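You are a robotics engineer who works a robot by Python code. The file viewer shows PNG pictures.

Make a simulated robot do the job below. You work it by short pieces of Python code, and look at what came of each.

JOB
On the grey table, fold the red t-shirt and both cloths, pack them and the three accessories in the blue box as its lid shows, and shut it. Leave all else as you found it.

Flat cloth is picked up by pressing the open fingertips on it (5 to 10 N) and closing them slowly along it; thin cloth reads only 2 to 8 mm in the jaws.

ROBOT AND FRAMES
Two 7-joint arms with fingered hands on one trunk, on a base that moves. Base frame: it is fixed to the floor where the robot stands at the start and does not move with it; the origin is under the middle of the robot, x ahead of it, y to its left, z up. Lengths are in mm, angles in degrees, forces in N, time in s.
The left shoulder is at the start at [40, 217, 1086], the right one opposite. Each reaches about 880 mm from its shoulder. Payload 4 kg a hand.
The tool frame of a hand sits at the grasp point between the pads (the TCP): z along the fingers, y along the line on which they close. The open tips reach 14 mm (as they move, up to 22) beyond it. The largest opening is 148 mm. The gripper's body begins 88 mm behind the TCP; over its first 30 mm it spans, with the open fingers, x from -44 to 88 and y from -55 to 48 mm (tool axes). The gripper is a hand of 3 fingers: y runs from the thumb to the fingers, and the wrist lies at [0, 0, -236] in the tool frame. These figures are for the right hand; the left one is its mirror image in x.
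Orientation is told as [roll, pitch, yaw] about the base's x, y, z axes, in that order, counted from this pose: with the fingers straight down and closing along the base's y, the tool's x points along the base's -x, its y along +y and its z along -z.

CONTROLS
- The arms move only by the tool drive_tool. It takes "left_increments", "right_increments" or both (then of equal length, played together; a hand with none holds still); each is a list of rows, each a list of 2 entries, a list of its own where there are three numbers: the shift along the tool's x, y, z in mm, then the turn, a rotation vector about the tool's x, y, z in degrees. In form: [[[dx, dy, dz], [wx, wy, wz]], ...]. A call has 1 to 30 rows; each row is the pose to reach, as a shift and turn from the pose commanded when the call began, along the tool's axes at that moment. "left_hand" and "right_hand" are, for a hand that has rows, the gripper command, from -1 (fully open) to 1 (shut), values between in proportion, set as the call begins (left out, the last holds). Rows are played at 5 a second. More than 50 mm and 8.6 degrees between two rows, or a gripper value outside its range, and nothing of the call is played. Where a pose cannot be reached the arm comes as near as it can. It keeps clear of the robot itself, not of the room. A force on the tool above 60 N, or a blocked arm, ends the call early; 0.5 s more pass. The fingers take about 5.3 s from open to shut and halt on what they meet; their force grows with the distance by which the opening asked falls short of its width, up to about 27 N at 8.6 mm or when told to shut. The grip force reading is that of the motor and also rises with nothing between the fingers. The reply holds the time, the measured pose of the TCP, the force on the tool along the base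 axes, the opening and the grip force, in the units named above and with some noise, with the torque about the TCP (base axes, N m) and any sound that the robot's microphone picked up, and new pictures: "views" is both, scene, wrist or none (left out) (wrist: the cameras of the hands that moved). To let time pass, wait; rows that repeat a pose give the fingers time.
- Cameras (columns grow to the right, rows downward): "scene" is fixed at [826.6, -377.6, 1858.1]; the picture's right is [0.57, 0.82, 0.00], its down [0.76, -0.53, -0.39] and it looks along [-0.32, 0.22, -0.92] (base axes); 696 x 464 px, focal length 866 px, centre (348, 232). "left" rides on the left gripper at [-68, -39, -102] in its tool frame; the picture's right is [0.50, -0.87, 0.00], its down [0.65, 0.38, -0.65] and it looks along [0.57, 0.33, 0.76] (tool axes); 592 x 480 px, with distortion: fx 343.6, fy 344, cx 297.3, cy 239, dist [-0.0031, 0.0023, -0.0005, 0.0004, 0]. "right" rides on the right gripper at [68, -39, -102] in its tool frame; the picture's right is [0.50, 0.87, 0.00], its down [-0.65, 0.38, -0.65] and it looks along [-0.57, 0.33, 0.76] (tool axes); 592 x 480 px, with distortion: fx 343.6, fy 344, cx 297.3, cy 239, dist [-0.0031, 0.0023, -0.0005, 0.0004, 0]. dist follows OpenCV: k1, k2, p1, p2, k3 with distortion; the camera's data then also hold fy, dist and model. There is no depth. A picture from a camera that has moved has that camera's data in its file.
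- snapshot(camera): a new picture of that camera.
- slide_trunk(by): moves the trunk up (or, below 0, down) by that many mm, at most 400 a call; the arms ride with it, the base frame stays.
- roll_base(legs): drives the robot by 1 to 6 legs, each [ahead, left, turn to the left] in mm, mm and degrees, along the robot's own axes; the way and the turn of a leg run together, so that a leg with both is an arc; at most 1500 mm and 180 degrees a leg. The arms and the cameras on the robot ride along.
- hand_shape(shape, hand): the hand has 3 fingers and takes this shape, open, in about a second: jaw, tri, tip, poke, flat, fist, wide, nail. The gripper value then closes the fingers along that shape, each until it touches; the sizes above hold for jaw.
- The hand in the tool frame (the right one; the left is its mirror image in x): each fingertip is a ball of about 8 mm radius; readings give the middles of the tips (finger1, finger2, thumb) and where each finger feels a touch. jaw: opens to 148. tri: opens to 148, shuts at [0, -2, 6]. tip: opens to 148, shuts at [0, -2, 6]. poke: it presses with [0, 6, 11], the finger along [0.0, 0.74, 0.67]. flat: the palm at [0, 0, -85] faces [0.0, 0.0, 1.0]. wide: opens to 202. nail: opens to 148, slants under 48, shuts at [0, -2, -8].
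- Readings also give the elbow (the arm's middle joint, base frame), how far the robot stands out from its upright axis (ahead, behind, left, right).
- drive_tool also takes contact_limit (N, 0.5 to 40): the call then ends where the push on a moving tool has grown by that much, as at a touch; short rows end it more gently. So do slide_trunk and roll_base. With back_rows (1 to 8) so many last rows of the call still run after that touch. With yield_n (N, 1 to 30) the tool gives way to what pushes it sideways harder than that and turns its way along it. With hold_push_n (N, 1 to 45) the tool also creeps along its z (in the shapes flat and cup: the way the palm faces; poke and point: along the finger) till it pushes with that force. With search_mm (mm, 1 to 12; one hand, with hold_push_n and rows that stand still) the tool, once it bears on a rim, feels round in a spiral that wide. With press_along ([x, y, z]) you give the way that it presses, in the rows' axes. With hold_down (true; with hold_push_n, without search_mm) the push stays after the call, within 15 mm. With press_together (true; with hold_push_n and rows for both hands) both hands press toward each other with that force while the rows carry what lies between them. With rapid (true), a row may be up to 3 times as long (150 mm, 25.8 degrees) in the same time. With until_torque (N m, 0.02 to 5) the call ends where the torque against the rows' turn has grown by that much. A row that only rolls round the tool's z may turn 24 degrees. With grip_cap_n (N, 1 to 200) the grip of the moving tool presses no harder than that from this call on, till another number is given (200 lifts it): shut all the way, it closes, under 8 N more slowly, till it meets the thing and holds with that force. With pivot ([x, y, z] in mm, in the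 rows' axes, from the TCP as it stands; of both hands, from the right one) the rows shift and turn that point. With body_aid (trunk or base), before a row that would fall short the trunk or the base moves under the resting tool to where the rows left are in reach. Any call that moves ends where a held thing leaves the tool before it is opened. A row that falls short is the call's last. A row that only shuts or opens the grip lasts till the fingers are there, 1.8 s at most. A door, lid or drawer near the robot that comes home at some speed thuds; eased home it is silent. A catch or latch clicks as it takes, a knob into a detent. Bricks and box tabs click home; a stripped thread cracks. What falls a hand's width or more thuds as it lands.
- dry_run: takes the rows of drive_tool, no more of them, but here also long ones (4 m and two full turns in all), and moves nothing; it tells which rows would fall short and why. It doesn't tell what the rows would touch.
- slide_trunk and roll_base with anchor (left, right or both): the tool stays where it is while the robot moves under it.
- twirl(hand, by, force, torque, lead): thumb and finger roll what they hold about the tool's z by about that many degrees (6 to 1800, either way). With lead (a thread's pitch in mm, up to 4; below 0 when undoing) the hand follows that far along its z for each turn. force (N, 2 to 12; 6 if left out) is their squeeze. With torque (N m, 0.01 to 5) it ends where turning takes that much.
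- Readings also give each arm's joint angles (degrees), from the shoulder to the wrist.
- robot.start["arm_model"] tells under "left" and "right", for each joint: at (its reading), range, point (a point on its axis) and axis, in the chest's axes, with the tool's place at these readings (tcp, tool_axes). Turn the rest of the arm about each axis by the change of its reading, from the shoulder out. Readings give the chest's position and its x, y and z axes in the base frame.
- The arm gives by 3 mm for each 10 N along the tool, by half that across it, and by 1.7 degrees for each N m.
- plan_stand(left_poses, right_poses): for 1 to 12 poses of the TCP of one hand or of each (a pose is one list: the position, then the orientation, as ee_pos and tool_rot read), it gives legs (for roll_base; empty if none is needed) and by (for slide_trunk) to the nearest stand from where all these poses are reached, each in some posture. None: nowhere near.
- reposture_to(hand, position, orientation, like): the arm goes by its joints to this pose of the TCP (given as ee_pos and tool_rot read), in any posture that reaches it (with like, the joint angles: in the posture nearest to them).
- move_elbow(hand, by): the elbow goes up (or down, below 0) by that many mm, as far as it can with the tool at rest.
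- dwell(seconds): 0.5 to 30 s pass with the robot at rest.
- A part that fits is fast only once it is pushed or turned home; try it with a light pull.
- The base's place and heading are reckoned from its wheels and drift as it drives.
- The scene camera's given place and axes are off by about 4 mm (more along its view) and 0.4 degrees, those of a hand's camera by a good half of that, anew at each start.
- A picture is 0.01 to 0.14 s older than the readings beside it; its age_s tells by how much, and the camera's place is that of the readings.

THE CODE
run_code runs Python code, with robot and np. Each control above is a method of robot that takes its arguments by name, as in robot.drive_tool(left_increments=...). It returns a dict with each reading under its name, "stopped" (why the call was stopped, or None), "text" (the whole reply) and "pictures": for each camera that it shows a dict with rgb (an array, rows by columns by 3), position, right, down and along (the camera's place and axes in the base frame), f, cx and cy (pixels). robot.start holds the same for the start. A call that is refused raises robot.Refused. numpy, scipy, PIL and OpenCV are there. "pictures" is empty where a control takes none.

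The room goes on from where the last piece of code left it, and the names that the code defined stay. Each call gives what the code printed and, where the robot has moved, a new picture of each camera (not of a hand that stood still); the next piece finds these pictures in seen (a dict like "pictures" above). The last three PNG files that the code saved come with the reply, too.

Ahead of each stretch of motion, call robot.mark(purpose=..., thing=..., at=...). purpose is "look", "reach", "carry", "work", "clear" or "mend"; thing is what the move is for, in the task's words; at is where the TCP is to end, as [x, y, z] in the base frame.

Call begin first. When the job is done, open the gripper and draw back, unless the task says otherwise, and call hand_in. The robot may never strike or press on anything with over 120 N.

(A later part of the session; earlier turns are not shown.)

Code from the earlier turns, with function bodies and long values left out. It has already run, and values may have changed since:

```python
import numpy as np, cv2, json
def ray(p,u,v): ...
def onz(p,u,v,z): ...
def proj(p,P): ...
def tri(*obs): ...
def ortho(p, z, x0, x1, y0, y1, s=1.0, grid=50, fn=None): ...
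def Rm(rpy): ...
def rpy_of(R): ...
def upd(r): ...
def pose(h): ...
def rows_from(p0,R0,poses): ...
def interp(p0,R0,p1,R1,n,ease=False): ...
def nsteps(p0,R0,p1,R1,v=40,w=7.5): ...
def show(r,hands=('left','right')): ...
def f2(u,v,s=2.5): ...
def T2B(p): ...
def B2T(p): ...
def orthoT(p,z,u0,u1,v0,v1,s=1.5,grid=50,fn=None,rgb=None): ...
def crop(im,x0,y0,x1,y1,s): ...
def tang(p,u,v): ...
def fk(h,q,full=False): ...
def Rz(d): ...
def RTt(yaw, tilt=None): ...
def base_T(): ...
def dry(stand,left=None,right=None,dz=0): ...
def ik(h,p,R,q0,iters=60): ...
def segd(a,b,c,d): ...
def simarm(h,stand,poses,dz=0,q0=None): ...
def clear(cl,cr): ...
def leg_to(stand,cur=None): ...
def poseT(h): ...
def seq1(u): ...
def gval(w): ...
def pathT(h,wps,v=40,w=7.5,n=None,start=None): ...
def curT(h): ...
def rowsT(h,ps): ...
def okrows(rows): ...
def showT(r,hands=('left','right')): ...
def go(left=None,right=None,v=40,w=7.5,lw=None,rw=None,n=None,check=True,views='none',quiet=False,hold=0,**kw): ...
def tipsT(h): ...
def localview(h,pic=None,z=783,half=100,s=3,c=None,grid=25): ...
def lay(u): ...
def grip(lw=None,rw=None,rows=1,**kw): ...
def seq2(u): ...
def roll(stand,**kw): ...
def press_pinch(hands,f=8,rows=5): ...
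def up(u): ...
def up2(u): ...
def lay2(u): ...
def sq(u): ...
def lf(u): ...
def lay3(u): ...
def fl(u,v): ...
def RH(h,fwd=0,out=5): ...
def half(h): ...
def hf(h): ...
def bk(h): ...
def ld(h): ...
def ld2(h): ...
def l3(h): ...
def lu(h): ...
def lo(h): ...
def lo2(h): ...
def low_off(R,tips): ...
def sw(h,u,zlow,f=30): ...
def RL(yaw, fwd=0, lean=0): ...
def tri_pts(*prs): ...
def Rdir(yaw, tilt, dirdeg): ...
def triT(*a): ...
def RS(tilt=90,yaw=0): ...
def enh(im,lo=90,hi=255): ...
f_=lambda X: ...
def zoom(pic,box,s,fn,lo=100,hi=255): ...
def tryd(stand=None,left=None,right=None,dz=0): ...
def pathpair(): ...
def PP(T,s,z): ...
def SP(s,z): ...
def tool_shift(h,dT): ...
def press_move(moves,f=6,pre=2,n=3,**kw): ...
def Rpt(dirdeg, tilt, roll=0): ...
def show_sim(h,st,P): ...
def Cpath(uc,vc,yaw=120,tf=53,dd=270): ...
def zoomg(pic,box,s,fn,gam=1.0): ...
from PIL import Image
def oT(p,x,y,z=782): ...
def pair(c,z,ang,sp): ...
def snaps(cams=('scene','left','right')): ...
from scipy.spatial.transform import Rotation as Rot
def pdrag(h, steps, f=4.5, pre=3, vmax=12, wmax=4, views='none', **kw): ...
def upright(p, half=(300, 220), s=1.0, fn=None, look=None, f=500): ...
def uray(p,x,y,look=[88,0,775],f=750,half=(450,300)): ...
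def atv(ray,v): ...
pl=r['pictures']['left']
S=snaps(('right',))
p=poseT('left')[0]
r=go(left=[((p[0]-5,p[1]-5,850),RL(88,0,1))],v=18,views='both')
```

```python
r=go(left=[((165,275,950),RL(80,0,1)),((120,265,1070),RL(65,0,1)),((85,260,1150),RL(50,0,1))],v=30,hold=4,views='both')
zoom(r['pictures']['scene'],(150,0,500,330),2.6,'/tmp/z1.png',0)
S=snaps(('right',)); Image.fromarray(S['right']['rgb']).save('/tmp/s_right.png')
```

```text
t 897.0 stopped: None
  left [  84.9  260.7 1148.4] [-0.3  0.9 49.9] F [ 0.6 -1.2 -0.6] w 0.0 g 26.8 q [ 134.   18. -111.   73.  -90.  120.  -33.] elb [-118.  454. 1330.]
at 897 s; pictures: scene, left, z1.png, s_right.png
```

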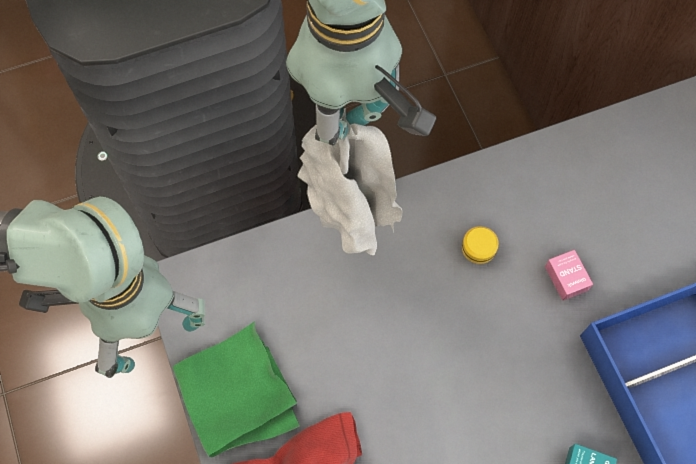

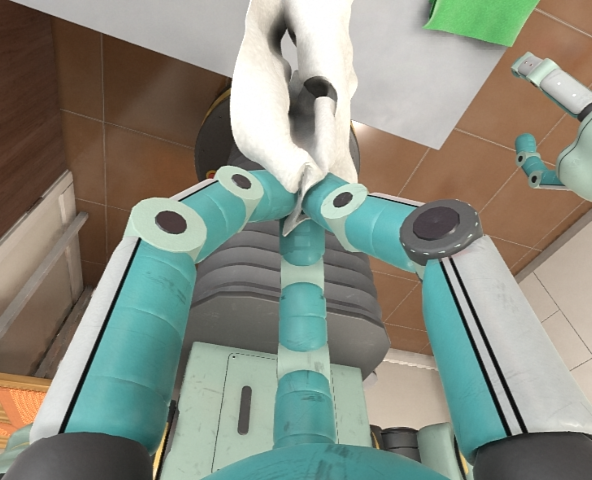

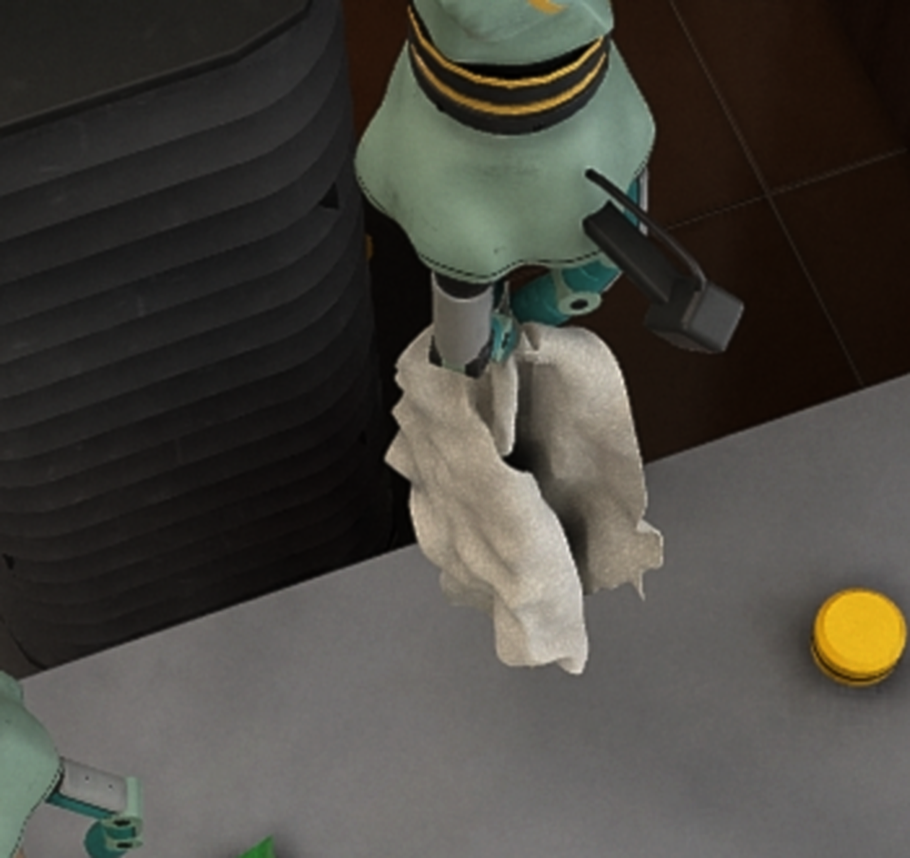

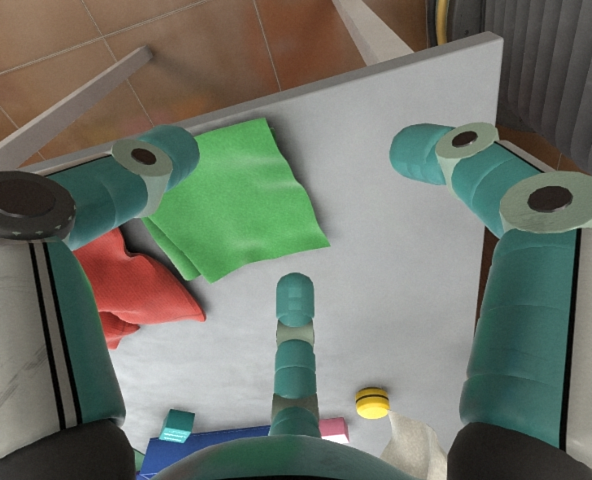

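```python
robot.mark(purpose='mend',thing='white cloth',at=T2B([130,110,935]).tolist())
r=go(right=[((135,60,925),Rpt(80,35)),((140,110,935),Rpt(80,70))],v=35,w=8,views='both')
pr=r['pictures']['right']; ps=r['pictures']['scene']
upright(pr,(330,480),fn='/tmp/z1.png',look=[110,260,970],f=750)
zoom(ps,(270,100,430,280),5,'/tmp/z2.png',0)
```

```text
t 901.6 stopped: None
  right [139.7 111.  934.9] [ 69.9  -0.1 -10.1] F [ 1.2 -1.7 -3.7] w 78.0 g 0.2 q [ 50.  34. -38.  98. -99.  69. 121.] elb [-111. -259.  910.]
at 902 s; pictures: scene, right, z1.png, z2.png
```

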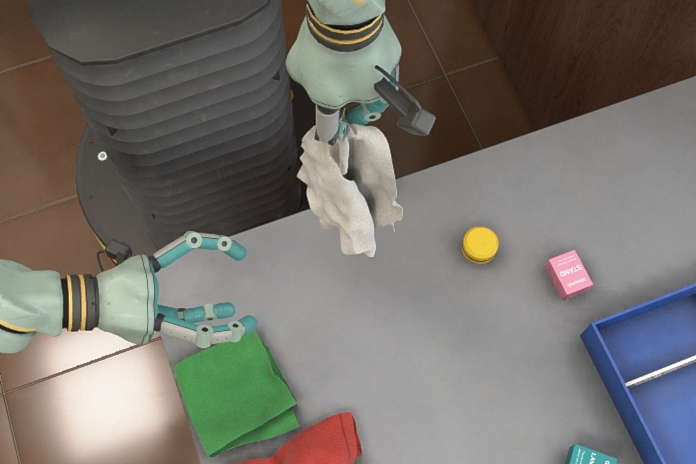

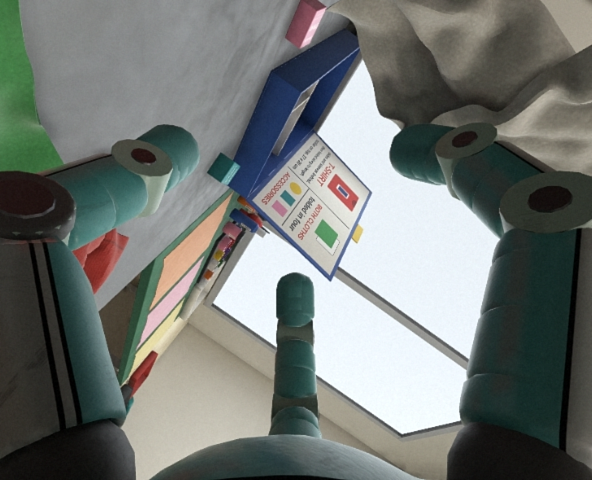

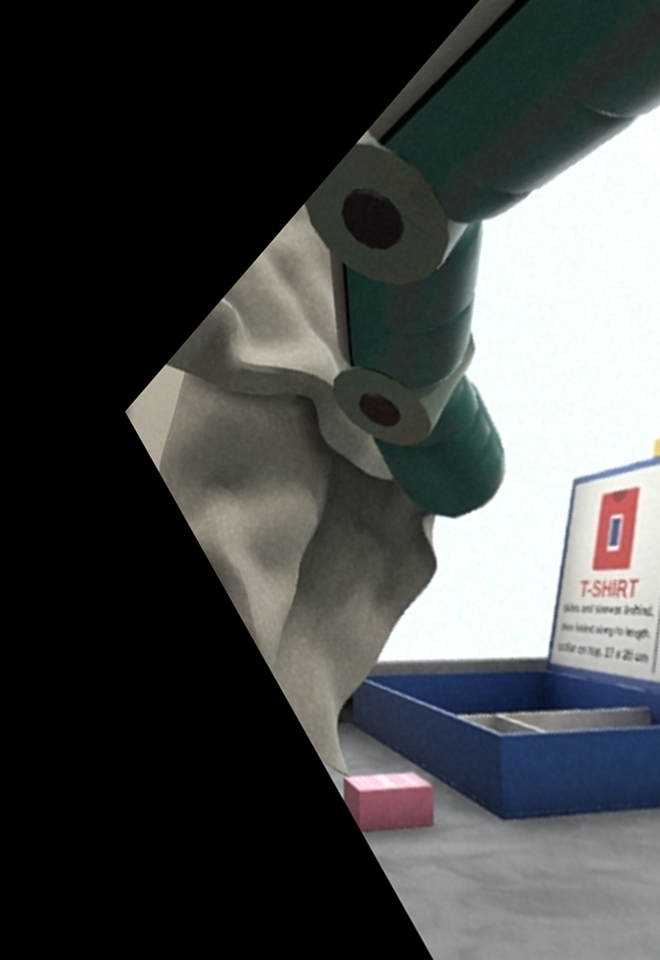

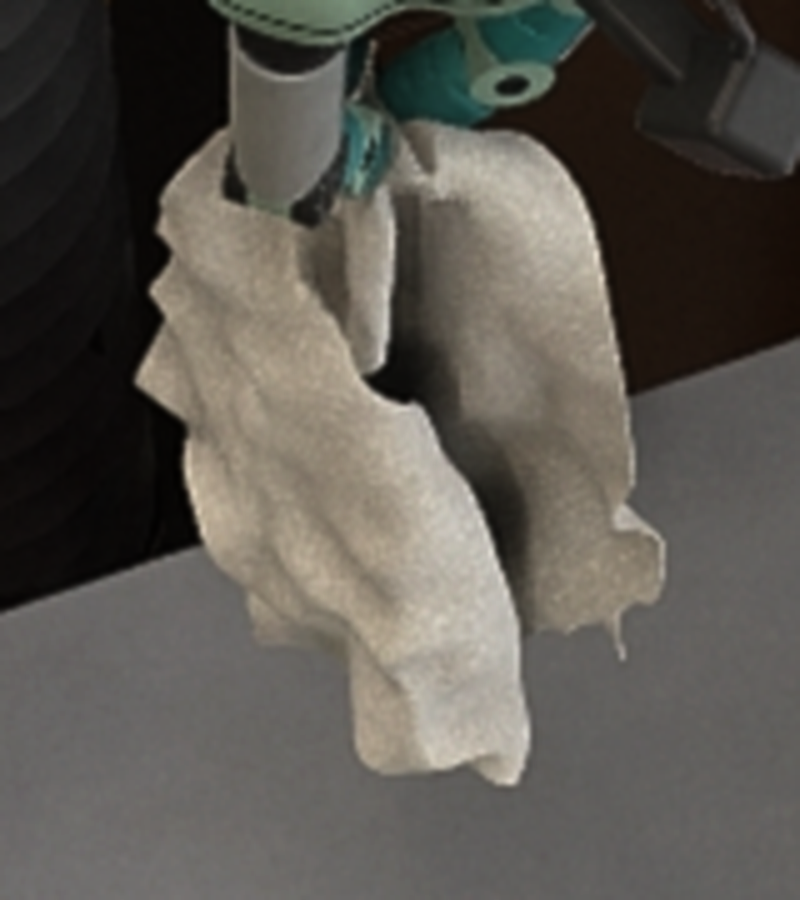

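```python
r=go(left=[((165,280,1140),RL(50,0,1))],right=[((150,70,950),Rpt(92,88))],v=30,w=7,hold=3,views='both')
pr=r['pictures']['right']; ps=r['pictures']['scene']
upright(pr,(330,480),fn='/tmp/z1.png',look=[185,280,975],f=800)
zoom(ps,(290,150,470,350),5,'/tmp/z2.png',0)
```

```text
t 903.8 stopped: None
  left [ 165.4  280.3 1138.2] [-0.7  0.9 49.9] F [ 0.3 -0.  -0.9] w 0.0 g 27.2 q [ 128.   10. -119.   47.  -93.  126.  -54.] elb [ -85.  402. 1303.]
  right [149.4  71.  950.3] [87.9 -0.2  1.8] F [ 2.6 -1.8 -3.7] w 78.0 g 0.0 q [ 48.  31. -32.  77. -77.  86.  84.] elb [-109. -242.  897.]
at 904 s; pictures: scene, right, left, z1.png, z2.png
```

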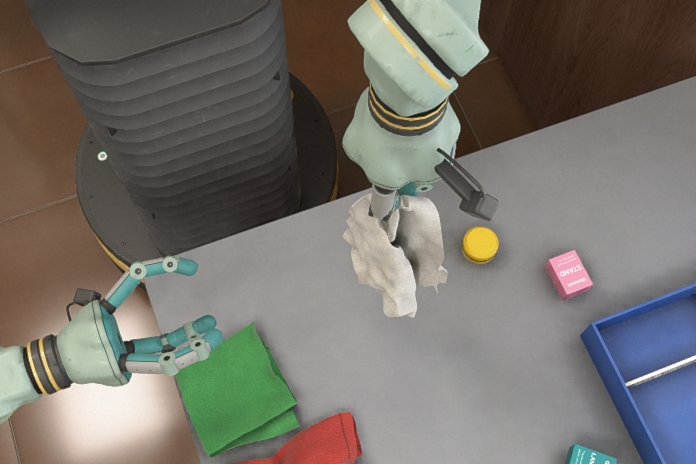

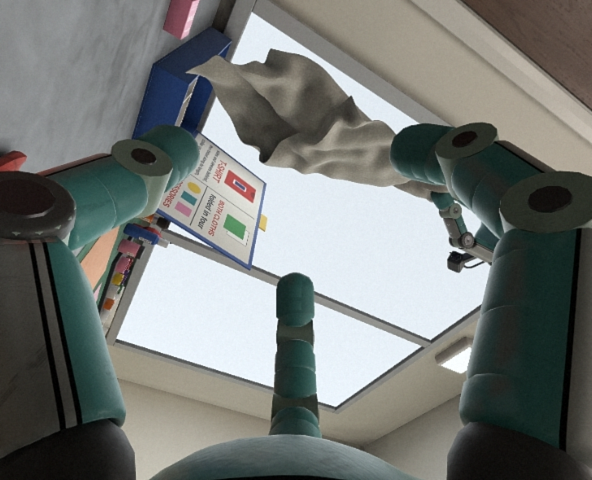

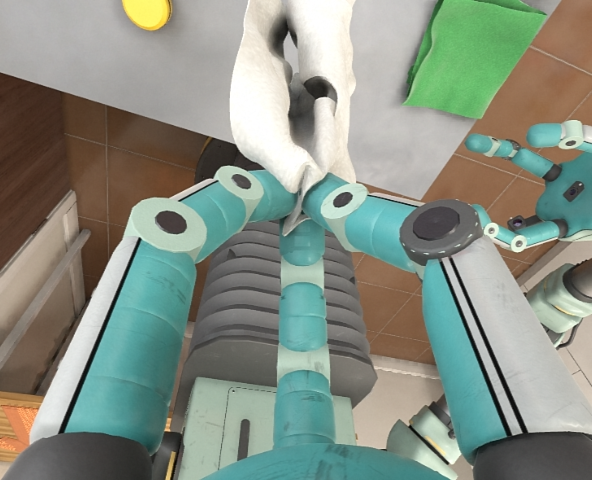

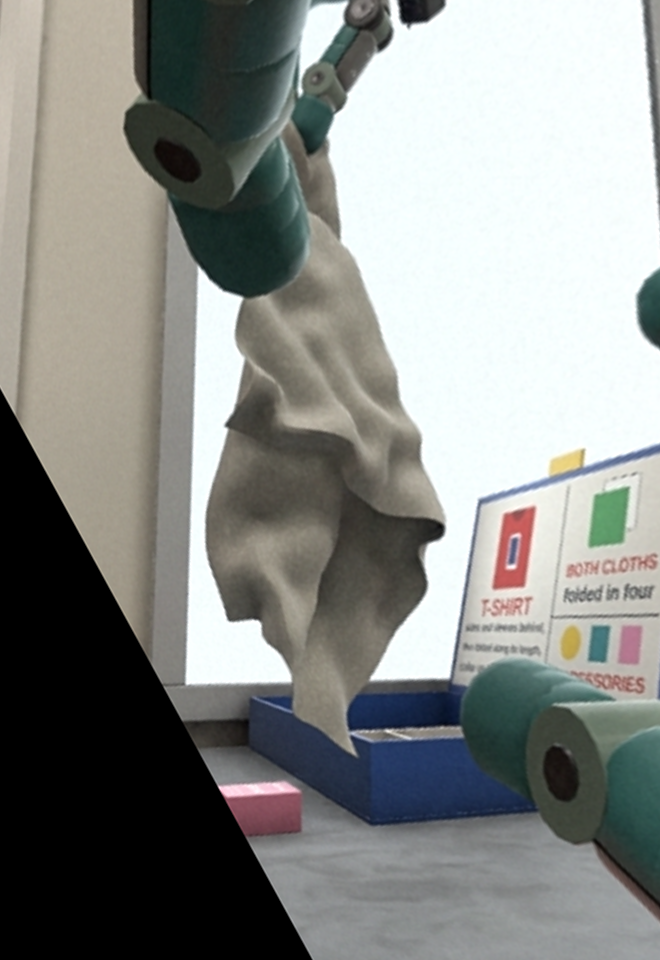

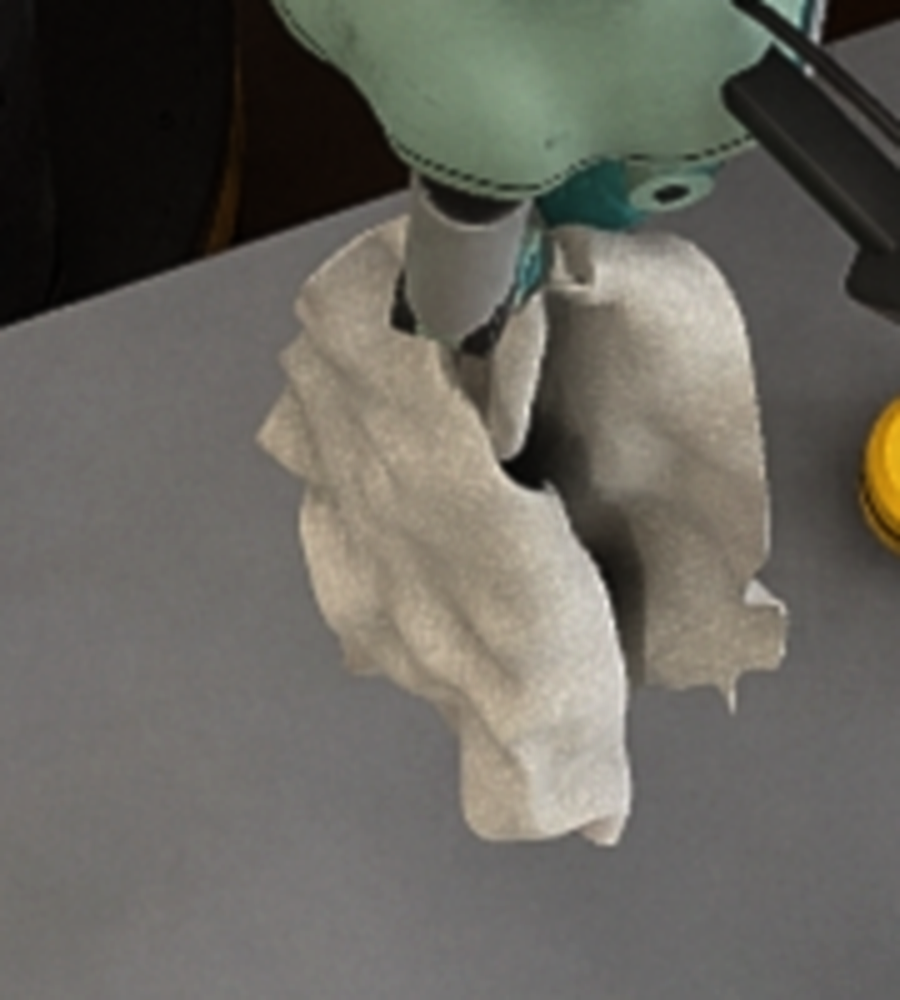

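```python
print('corner',triT((ps,290+258/5,150+437/5),(pr,351,96)))
print('lobe end',triT((ps,290+612/5,150+843/5),(pr,262,160)))
print('bottom tip',triT((ps,290+733/5,150+710/5),(pr,186,72)))
print('left lobe bottom',triT((ps,290+350/5,150+668/5),(pr,270,50)))
import cv2
def big(p,box,s,fn,gamma=0.6):
    a=p['rgb'][box[1]:box[3],box[0]:box[2]].astype(float)/255
    a=np.clip(a/0.62,0,1)**1.0
    im=cv2.resize((a*255).astype('uint8'),None,fx=s,fy=s,interpolation=cv2.INTER_CUBIC); Image.fromarray(im).save(fn)
acc=pr['rgb'].astype(float)
for i in range(3): acc+=robot.snapshot(camera='right')['pictures']['right']['rgb']
pr2=dict(pr); pr2['rgb']=np.clip(acc/4*1.6,0,255).astype('uint8')
upright(pr2,(400,480),fn='/tmp/z1.png',look=[175,240,1000],f=1500)
```

```text
corner (array([133.3, 235.4, 983.3]), [1.8, 1.8])
lobe end (array([236.9, 278.7, 954.2]), [4.0, 4.0])
bottom tip (array([203.7, 331.3, 858.8]), [8.5, 8.5])
left lobe bottom (array([152.8, 247.8, 912.3]), [15.9, 15.9])
at 906 s; pictures: z1.png
```

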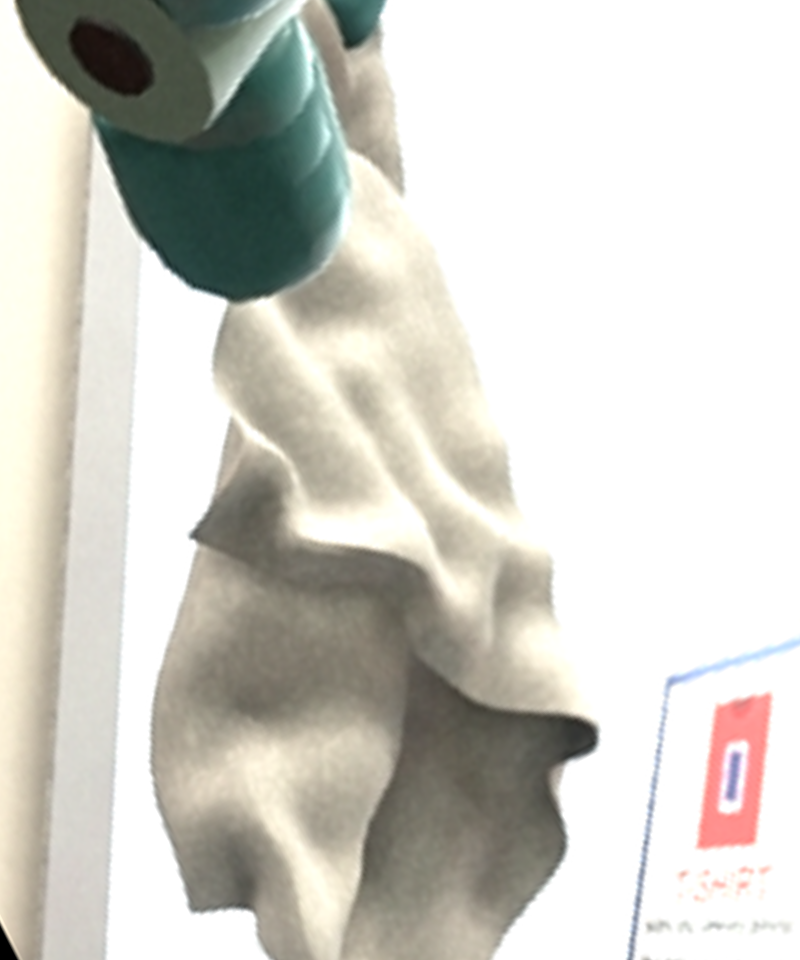

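```python
def tips_of(R,w=40):
    r=0.5*w+7.5
    return [np.round(R@np.array([r*np.cos(a),r*np.sin(a),6]),0) for a in np.radians([30,150,270])], np.round(R@np.array([68,-39,-102]))
for ro in (-30,30): print(ro,tips_of(Rpt(28,85,ro)))
ro=-30 if abs(tips_of(Rpt(28,90,-30))[0][0][2])<3 else 30
RA=Rpt(28,85,ro)
seq=[((100,120,970),Rpt(60,87,ro/2)),((80,203,990),RA)]
print(tryd(None,right=seq)); show_sim('right',base_T(),seq)
r=go(right=seq,rw=40,v=35,w=8,views='both')
pr=r['pictures']['right']; ps=r['pictures']['scene']
pr2=dict(pr); pr2['rgb']=np.clip(pr['rgb']*1.2,0,255).astype('uint8')
upright(pr2,(400,450),fn='/tmp/z1.png',look=[145,245,985],f=900)
zoom(ps,(240,150,470,350),4,'/tmp/z2.png',0)
```

```text
-30 ([array([-8., 27., -1.]), array([14., -8., 23.]), array([ 10., -10., -24.])], array([-113.,  -16.,  -59.]))
30 ([array([ 1., 16., 23.]), array([ 18., -21.,  -1.]), array([ -3.,  14., -24.])], array([-127.,   22.,    9.]))
every row is in reach
     [100 120 970] [31, 35, -30, 124, -126, 43, 146] 0.0 elb [-179, -264, 843] wr [-18, -84, 982]
     [ 80 203 990] [62, 28, -69, 142, -162, 103, 170] 327.5 elb [-61, -211, 945] wr [-115, 43, 1048]
t 910.1 stopped: None
  right [ 79.7 205.2 989.9] [ 84.  -30.1 -59. ] F [ 3.4 -2.1 -4.4] w 38.3 g 0.0 q [  55.   18.  -72.  137.   20. -104.   64.] elb [ -71. -151.  895.]
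at 910 s; pictures: scene, right, z1.png, z2.png
```

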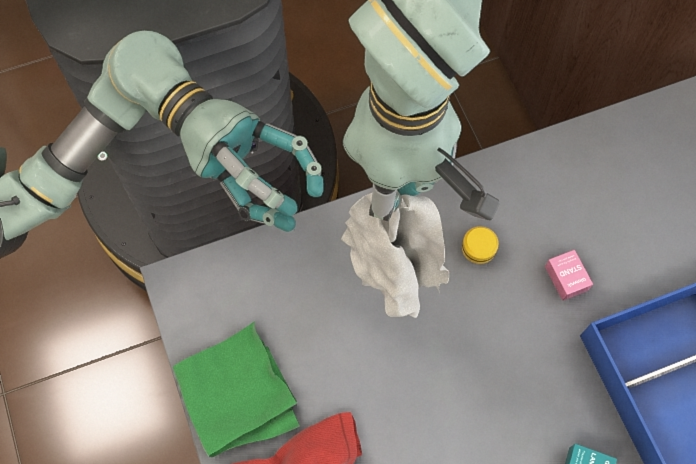

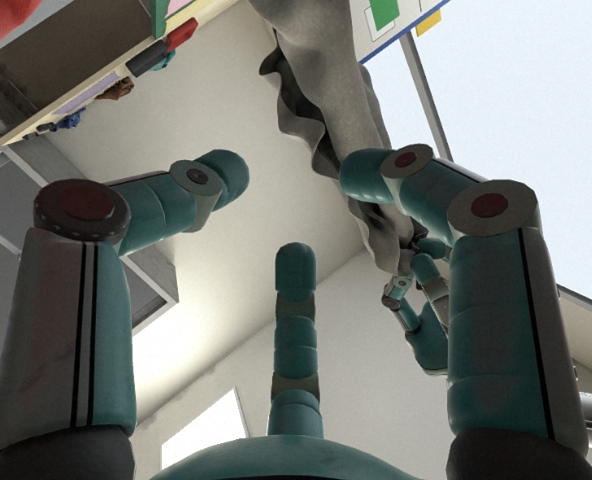

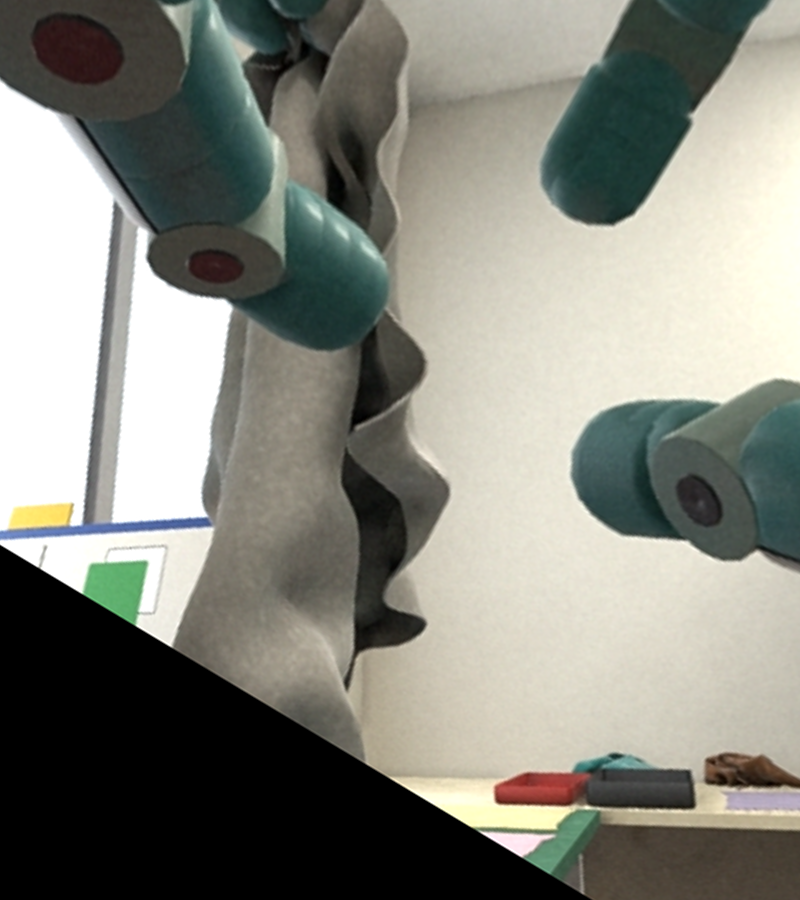

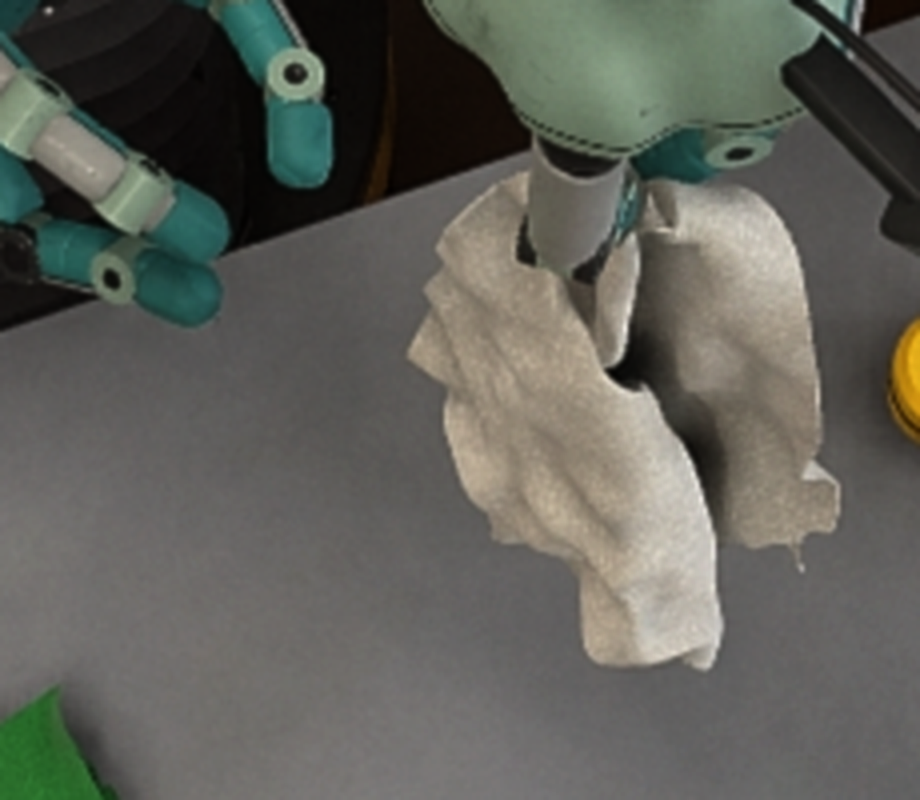

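```python
def tri_rays(rays):
    A=np.zeros((3,3));b=np.zeros(3)
    for a,d in rays:
        M=np.eye(3)-np.outer(d,d);A+=M;b+=M@a
    x=np.linalg.solve(A,b)
    return x.round(1),[round(float(np.linalg.norm(np.cross(x-a,d))),1) for a,d in rays]
def sray(p,x,y):
    a=B2T(p['position']); d=np.array(p['along'])+np.array(p['right'])*(x-p['cx'])/p['f']+np.array(p['down'])*(y-p['cy'])/p['f']
    b=B2T(np.array(p['position'])+d)-a
    return a,b/np.linalg.norm(b)
U=lambda x,y:uray(pr,x,y,look=[145,245,985],f=900,half=(400,450))
Z=lambda x,y:sray(ps,240+(x+.5)/4-.5,150+(y+.5)/4-.5)
print('corner',tri_rays([U(352,432),Z(407,355)]))
print('bulge up',tri_rays([U(425,368),Z(426,291)]))
print('bulge up2',tri_rays([U(400,225),Z(436,247)]),tri_rays([U(405,130),Z(436,247)]))
print('bulge low',tri_rays([U(448,490),Z(570,565)]),tri_rays([U(448,490),Z(480,430)]))
for x,y in [(355,400),(352,500),(300,420),(250,420)]:
    a,d=U(x,y); print((x,y),[(a+d*(u-a[0])/d[0]).round(0).tolist() for u in (135,150,165,180)])
print(tipsT('right'))
```

```text
corner (array([131.2, 242.3, 982. ]), [8.5, 8.5])
bulge up (array([128.8, 239.4, 998.8]), [4.7, 4.7])
bulge up2 (array([ 131.1,  243.2, 1032.7]), [2.6, 2.6]) (array([ 140.9,  241.6, 1061.2]), [0.9, 0.9])
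bulge low (array([211.1, 251.6, 991.8]), [0.5, 0.5]) (array([164.2, 242.4, 981.1]), [3.2, 3.2])
(355, 400) [[135.0, 252.0, 994.0], [150.0, 257.0, 999.0], [165.0, 263.0, 1005.0], [180.0, 268.0, 1010.0]]
(352, 500) [[135.0, 252.0, 972.0], [150.0, 258.0, 976.0], [165.0, 263.0, 979.0], [180.0, 269.0, 983.0]]
(300, 420) [[135.0, 264.0, 991.0], [150.0, 271.0, 996.0], [165.0, 278.0, 1001.0], [180.0, 284.0, 1006.0]]
(250, 420) [[135.0, 276.0, 992.0], [150.0, 284.0, 997.0], [165.0, 292.0, 1002.0], [180.0, 299.0, 1008.0]]
[array([ 72.2, 232.8, 988.9]), array([  94. ,  196.7, 1013.5]), array([ 89.6, 194.8, 965.3])]
at 910 s; pictures: none, as the robot has not moved
```

```python
def avg(cam,n=4):
    ps_=[robot.snapshot(camera=cam)['pictures'][cam] for i in range(n)]
    q=dict(ps_[-1]); q['rgb']=(sum(p['rgb'].astype(float) for p in ps_)/n).astype('uint8'); return q
def uproj(p,X,look,f,half):
    C=np.array(p['position'],float); L=T2B(look)-C; L/=np.linalg.norm(L)
    rt=np.cross(L,[0,0,1]); rt/=np.linalg.norm(rt); dn=np.cross(L,rt); d=T2B(X)-C
    return half[0]+f*d@rt/(d@L), half[1]+f*d@dn/(d@L)
pr=avg('right'); ps=avg('scene')
pr2=dict(pr); pr2['rgb']=np.clip(255*(pr['rgb']/255)**0.7,0,255).astype('uint8')
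lk=[140,243,988]; im=upright(pr2,(400,450),look=lk,f=1800)
for X in ([133,235,983],[237,279,954]):
    x,y=uproj(pr,X,lk,1800,(400,450)); cv2.circle(im,(int(x),int(y)),6,(255,255,0),1)
Image.fromarray(im).save('/tmp/z1.png')
zoom(ps,(325,195,425,325),7,'/tmp/z2.png',0)
```

```text
at 911 s; pictures: z1.png, z2.png
```

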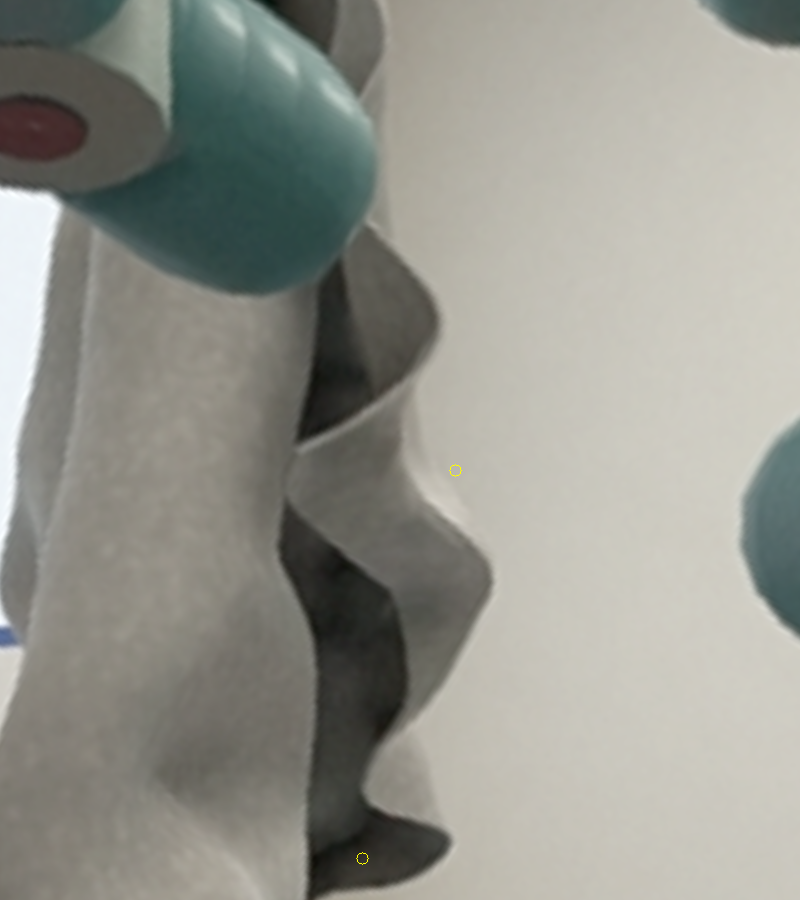

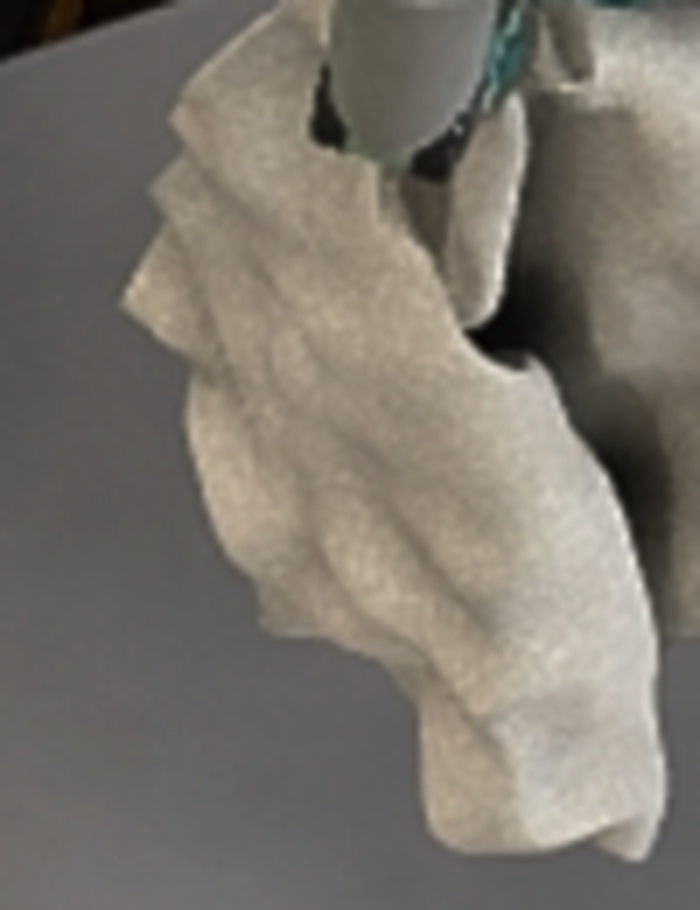

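```python
r=go(right=[((118,227,992),RA),((144,241.5,992),RA)],v=14,views='both')
pr=r['pictures']['right']; ps=r['pictures']['scene']
pr2=dict(pr); pr2['rgb']=np.clip(255*(pr['rgb']/255)**0.7,0,255).astype('uint8')
upright(pr2,(400,400),look=[146,246,992],f=1000,fn='/tmp/z1.png')
zoom(ps,(300,170,450,330),5,'/tmp/z2.png',0); print(tipsT('right'))
```

```text
t 913.4 stopped: None
  right [143.6 242.4 991.3] [ 84.  -30.  -59.1] F [ 2.4 -1.6 -4.1] w 38.3 g 0.1 q [ 61.  15. -73. 122.  17. -90.  63.] elb [ -48. -132.  924.]
[array([136.1, 269.9, 990.4]), array([ 157.9,  233.8, 1014.9]), array([153.5, 231.9, 966.6])]
at 913 s; pictures: scene, right, z1.png, z2.png
```

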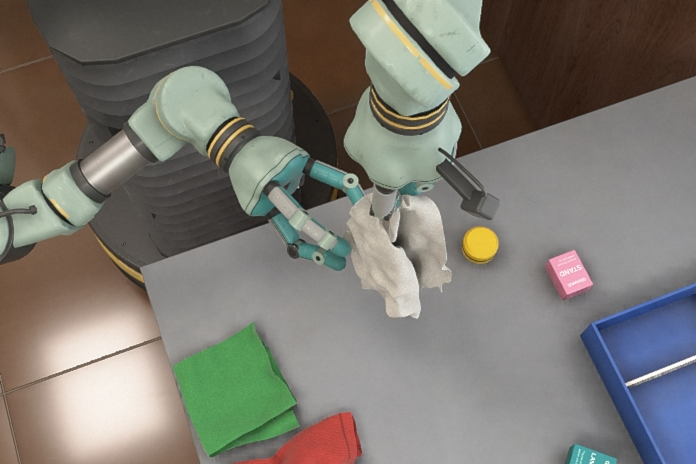

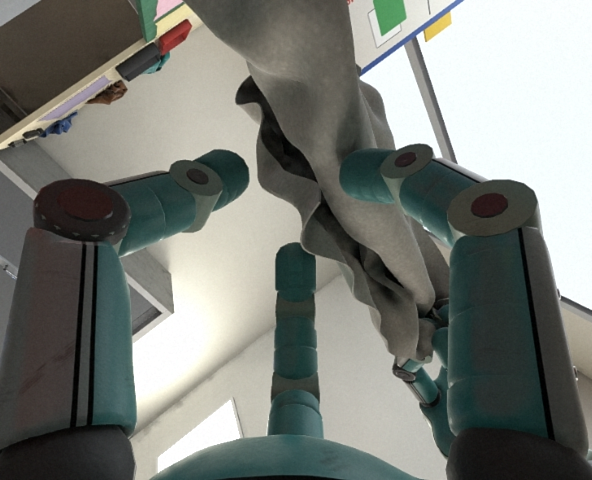

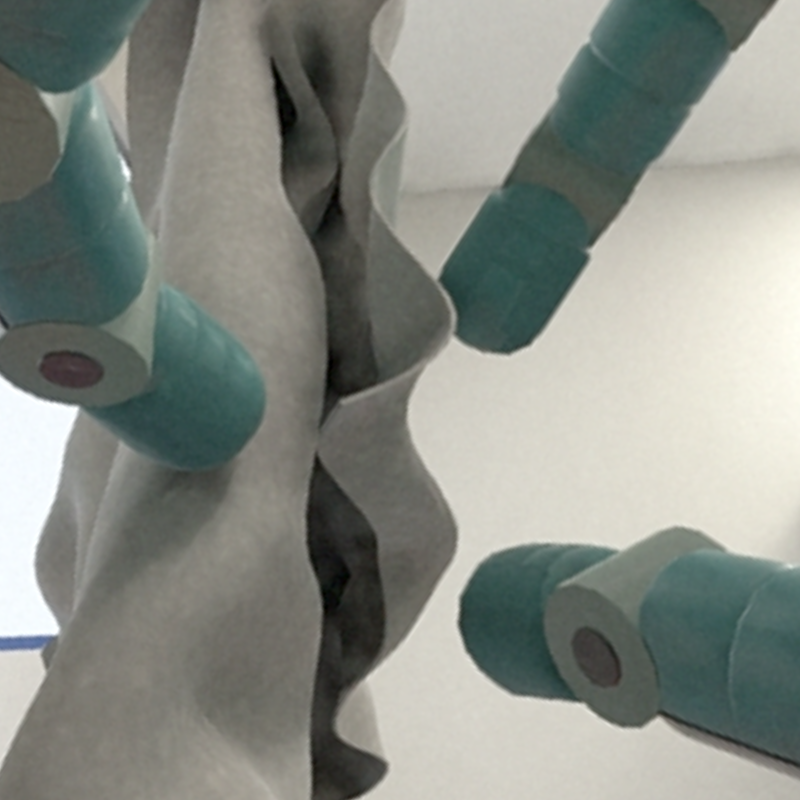

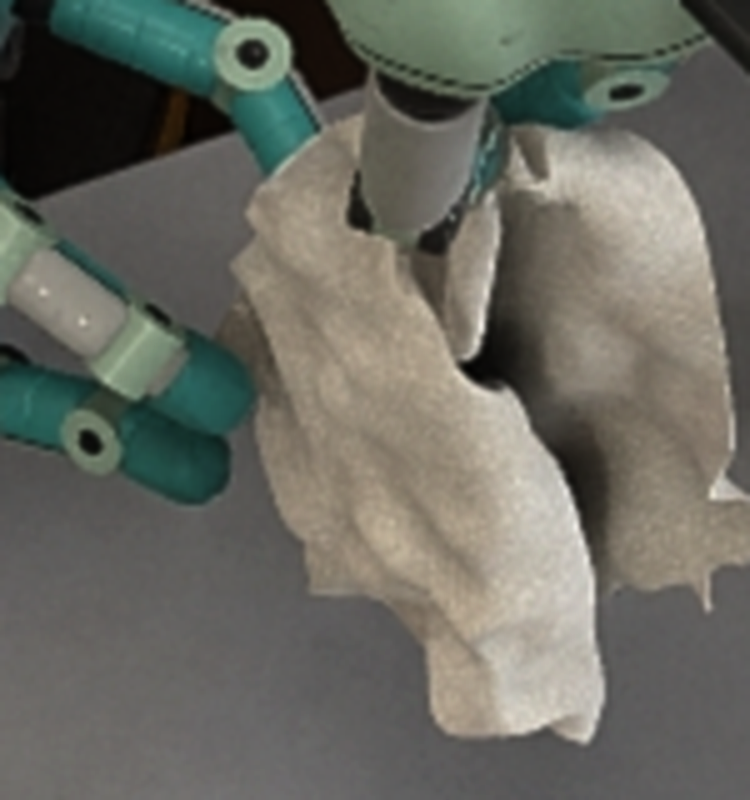

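```python
r=go(right=[((147,242,993),RA)],rw=0,n=2,hold=7,views='wrist')
pr=r['pictures']['right']; pr2=dict(pr); pr2['rgb']=np.clip(255*(pr['rgb']/255)**0.7,0,255).astype('uint8')
upright(pr2,(400,400),look=[146,246,992],f=1000,fn='/tmp/z2.png'); print(tipsT('right'))
r=go(right=[((120,205,995),RA)],v=14,views='both')
pr=r['pictures']['right']; pr2=dict(pr); pr2['rgb']=np.clip(255*(pr['rgb']/255)**0.7,0,255).astype('uint8')
upright(pr2,(400,400),look=[130,220,992],f=800,fn='/tmp/z1.png'); print(tipsT('right'))
zoom(r['pictures']['scene'],(280,170,470,340),4.5,'/tmp/z3.png',0)
```

```text
t 915.7 stopped: None
  right [147.5 243.1 992.9] [ 84.  -30.  -59.1] F [ 3.2 -2.  -4.1] w 0.0 g 27.1 q [ 61.  15. -73. 121.  18. -90.  63.] elb [ -48. -131.  927.]
[array([150.5, 254.8, 992.4]), array([156. , 244. , 997.9]), array([154.7, 243.6, 988.4])]
t 917.5 stopped: None
  right [120.  206.1 995.6] [ 84.  -30.  -59.1] F [ 3.9 -1.  -2.9] w 0.0 g 27.0 q [ 59.  20. -72. 130.  20. -95.  64.] elb [ -58. -163.  919.]
[array([123.1, 217.8, 995.1]), array([ 128.6,  207. , 1000.6]), array([127.2, 206.6, 991.1])]
at 918 s; pictures: scene, right, z2.png, z1.png, z3.png
```

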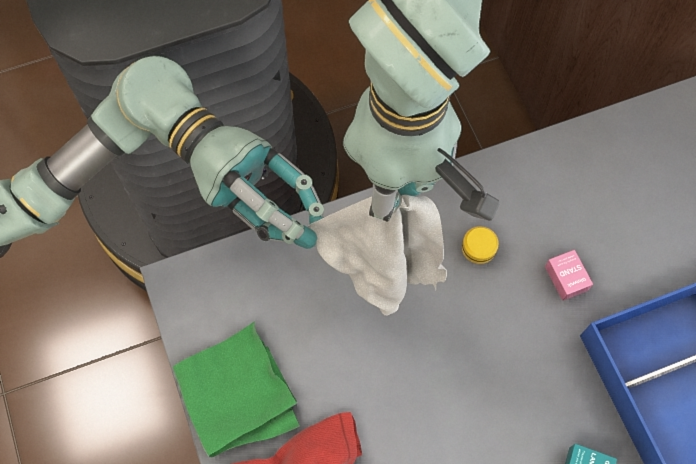

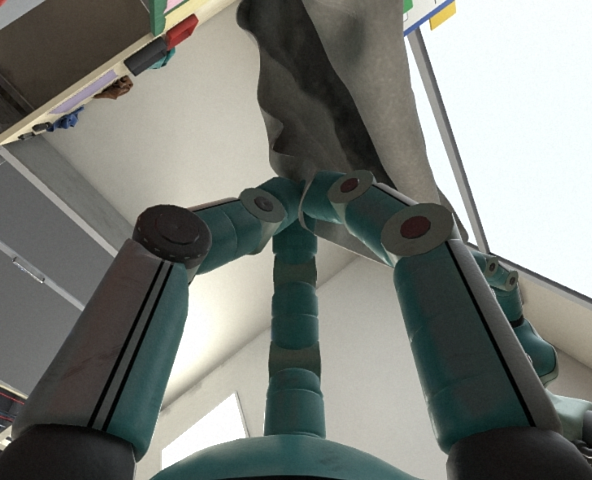

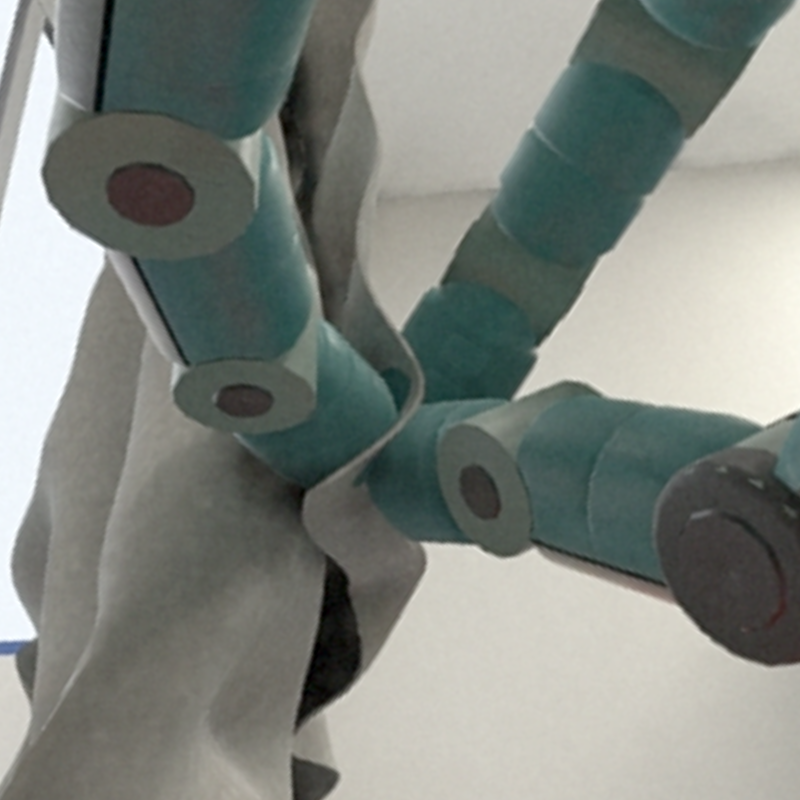

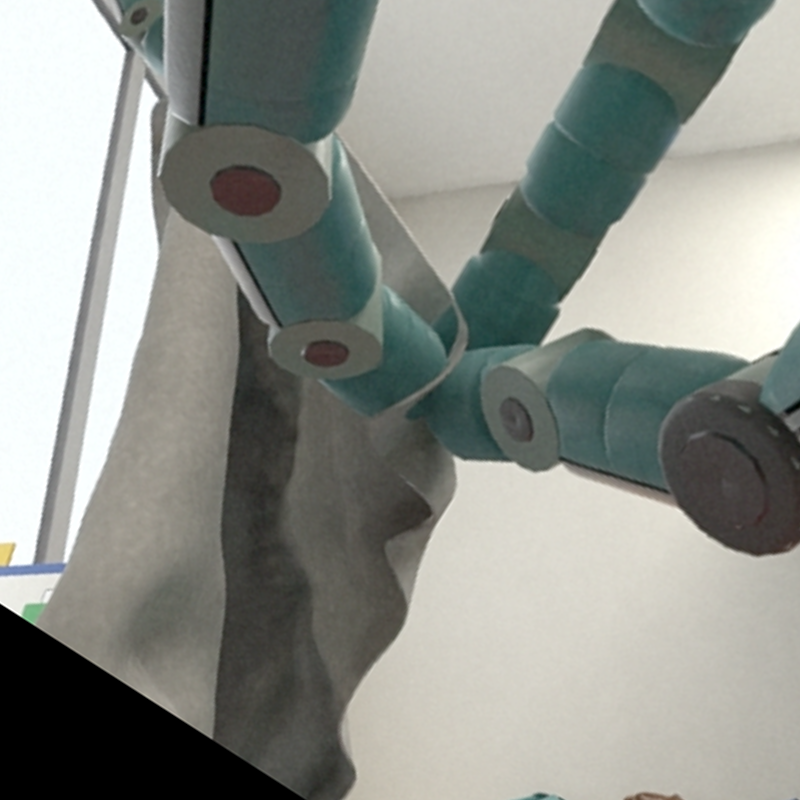

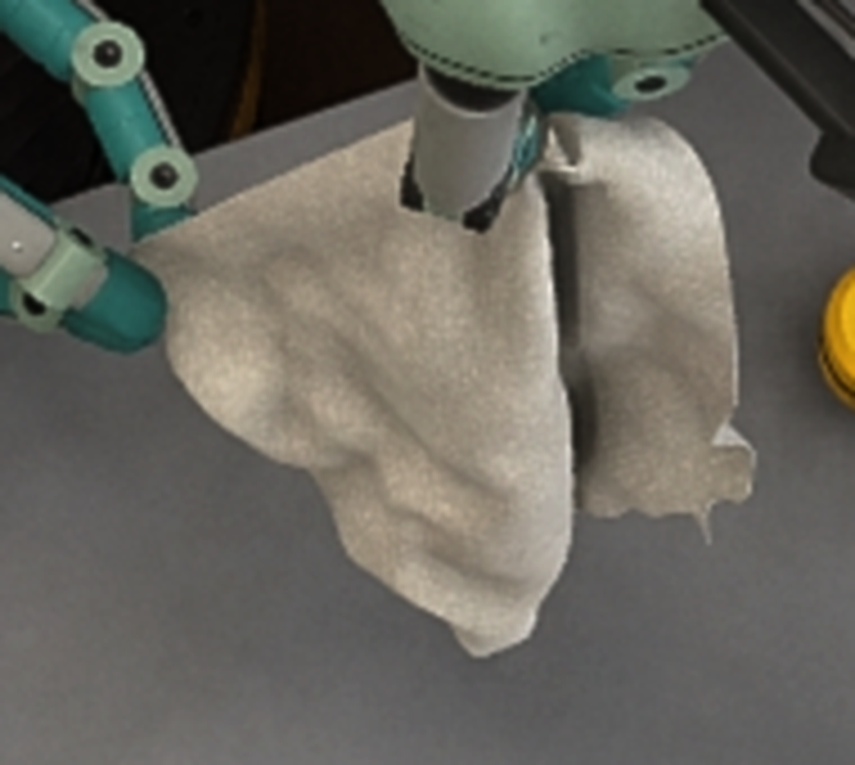

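```python
from scipy.spatial.transform import Slerp
pL,RL0=poseT('left'); pR,RR0=poseT('right')
WL=RL(50,0,8); WR=RL(30,0,-20)
d0=pR-pL; d1=np.array([0,-161,0.])
sl=Slerp([0,1],Rot.from_matrix([RR0,WR])); sll=Slerp([0,1],Rot.from_matrix([RL0,WL]))
L=[];R=[]
for t in (0.2,0.4,0.6,0.8,1.0):
    a=pL+(np.array([40,333,1055])-pL)*t
    d=d0/np.linalg.norm(d0)*(1-t)+d1/161*t; d=d/np.linalg.norm(d)*161
    L.append((a,sll(t).as_matrix())); R.append((a+d,sl(t).as_matrix()))
print([np.round(x[0]) for x in R])
print(tryd(None,left=L,right=R)); show_sim('right',base_T(),R)
print(robot.start['arm_model']['right']['range'])
```

```text
[array([ 102.,  192., 1000.]), array([  85.,  176., 1009.]), array([  70.,  166., 1024.]), array([  55.,  165., 1041.]), array([  40.,  172., 1055.])]
every row is in reach
     [ 102.  192. 1000.] [70, 28, -71, 134, 44, -88, 54] 0.3 elb [-43, -210, 986] wr [-76, 54, 1070]
     [  85.  176. 1009.] [82, 34, -73, 132, 69, -78, 38] 0.0 elb [-44, -244, 1059] wr [-54, 27, 1128]
     [  70.  166. 1024.] [94, 35, -75, 123, 97, -76, 17] 0.0 elb [-46, -247, 1121] wr [-23, 23, 1187]
     [  55.  165. 1041.] [102, 30, -78, 111, 122, -85, 0] 0.3 elb [-40, -220, 1169] wr [10, 46, 1240]
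     [  40.  172. 1055.] [109, 22, -82, 97, 143, -99, -9] 0.0 elb [-33, -170, 1209] wr [40, 91, 1276]
[[-66.0, 170.0], [-23.0, 147.0], [-147.0, 147.0], [2.0, 144.0], [-164.0, 164.0], [-164.0, 164.0], [-172.0, 172.0]]
at 920 s; pictures: scene
```

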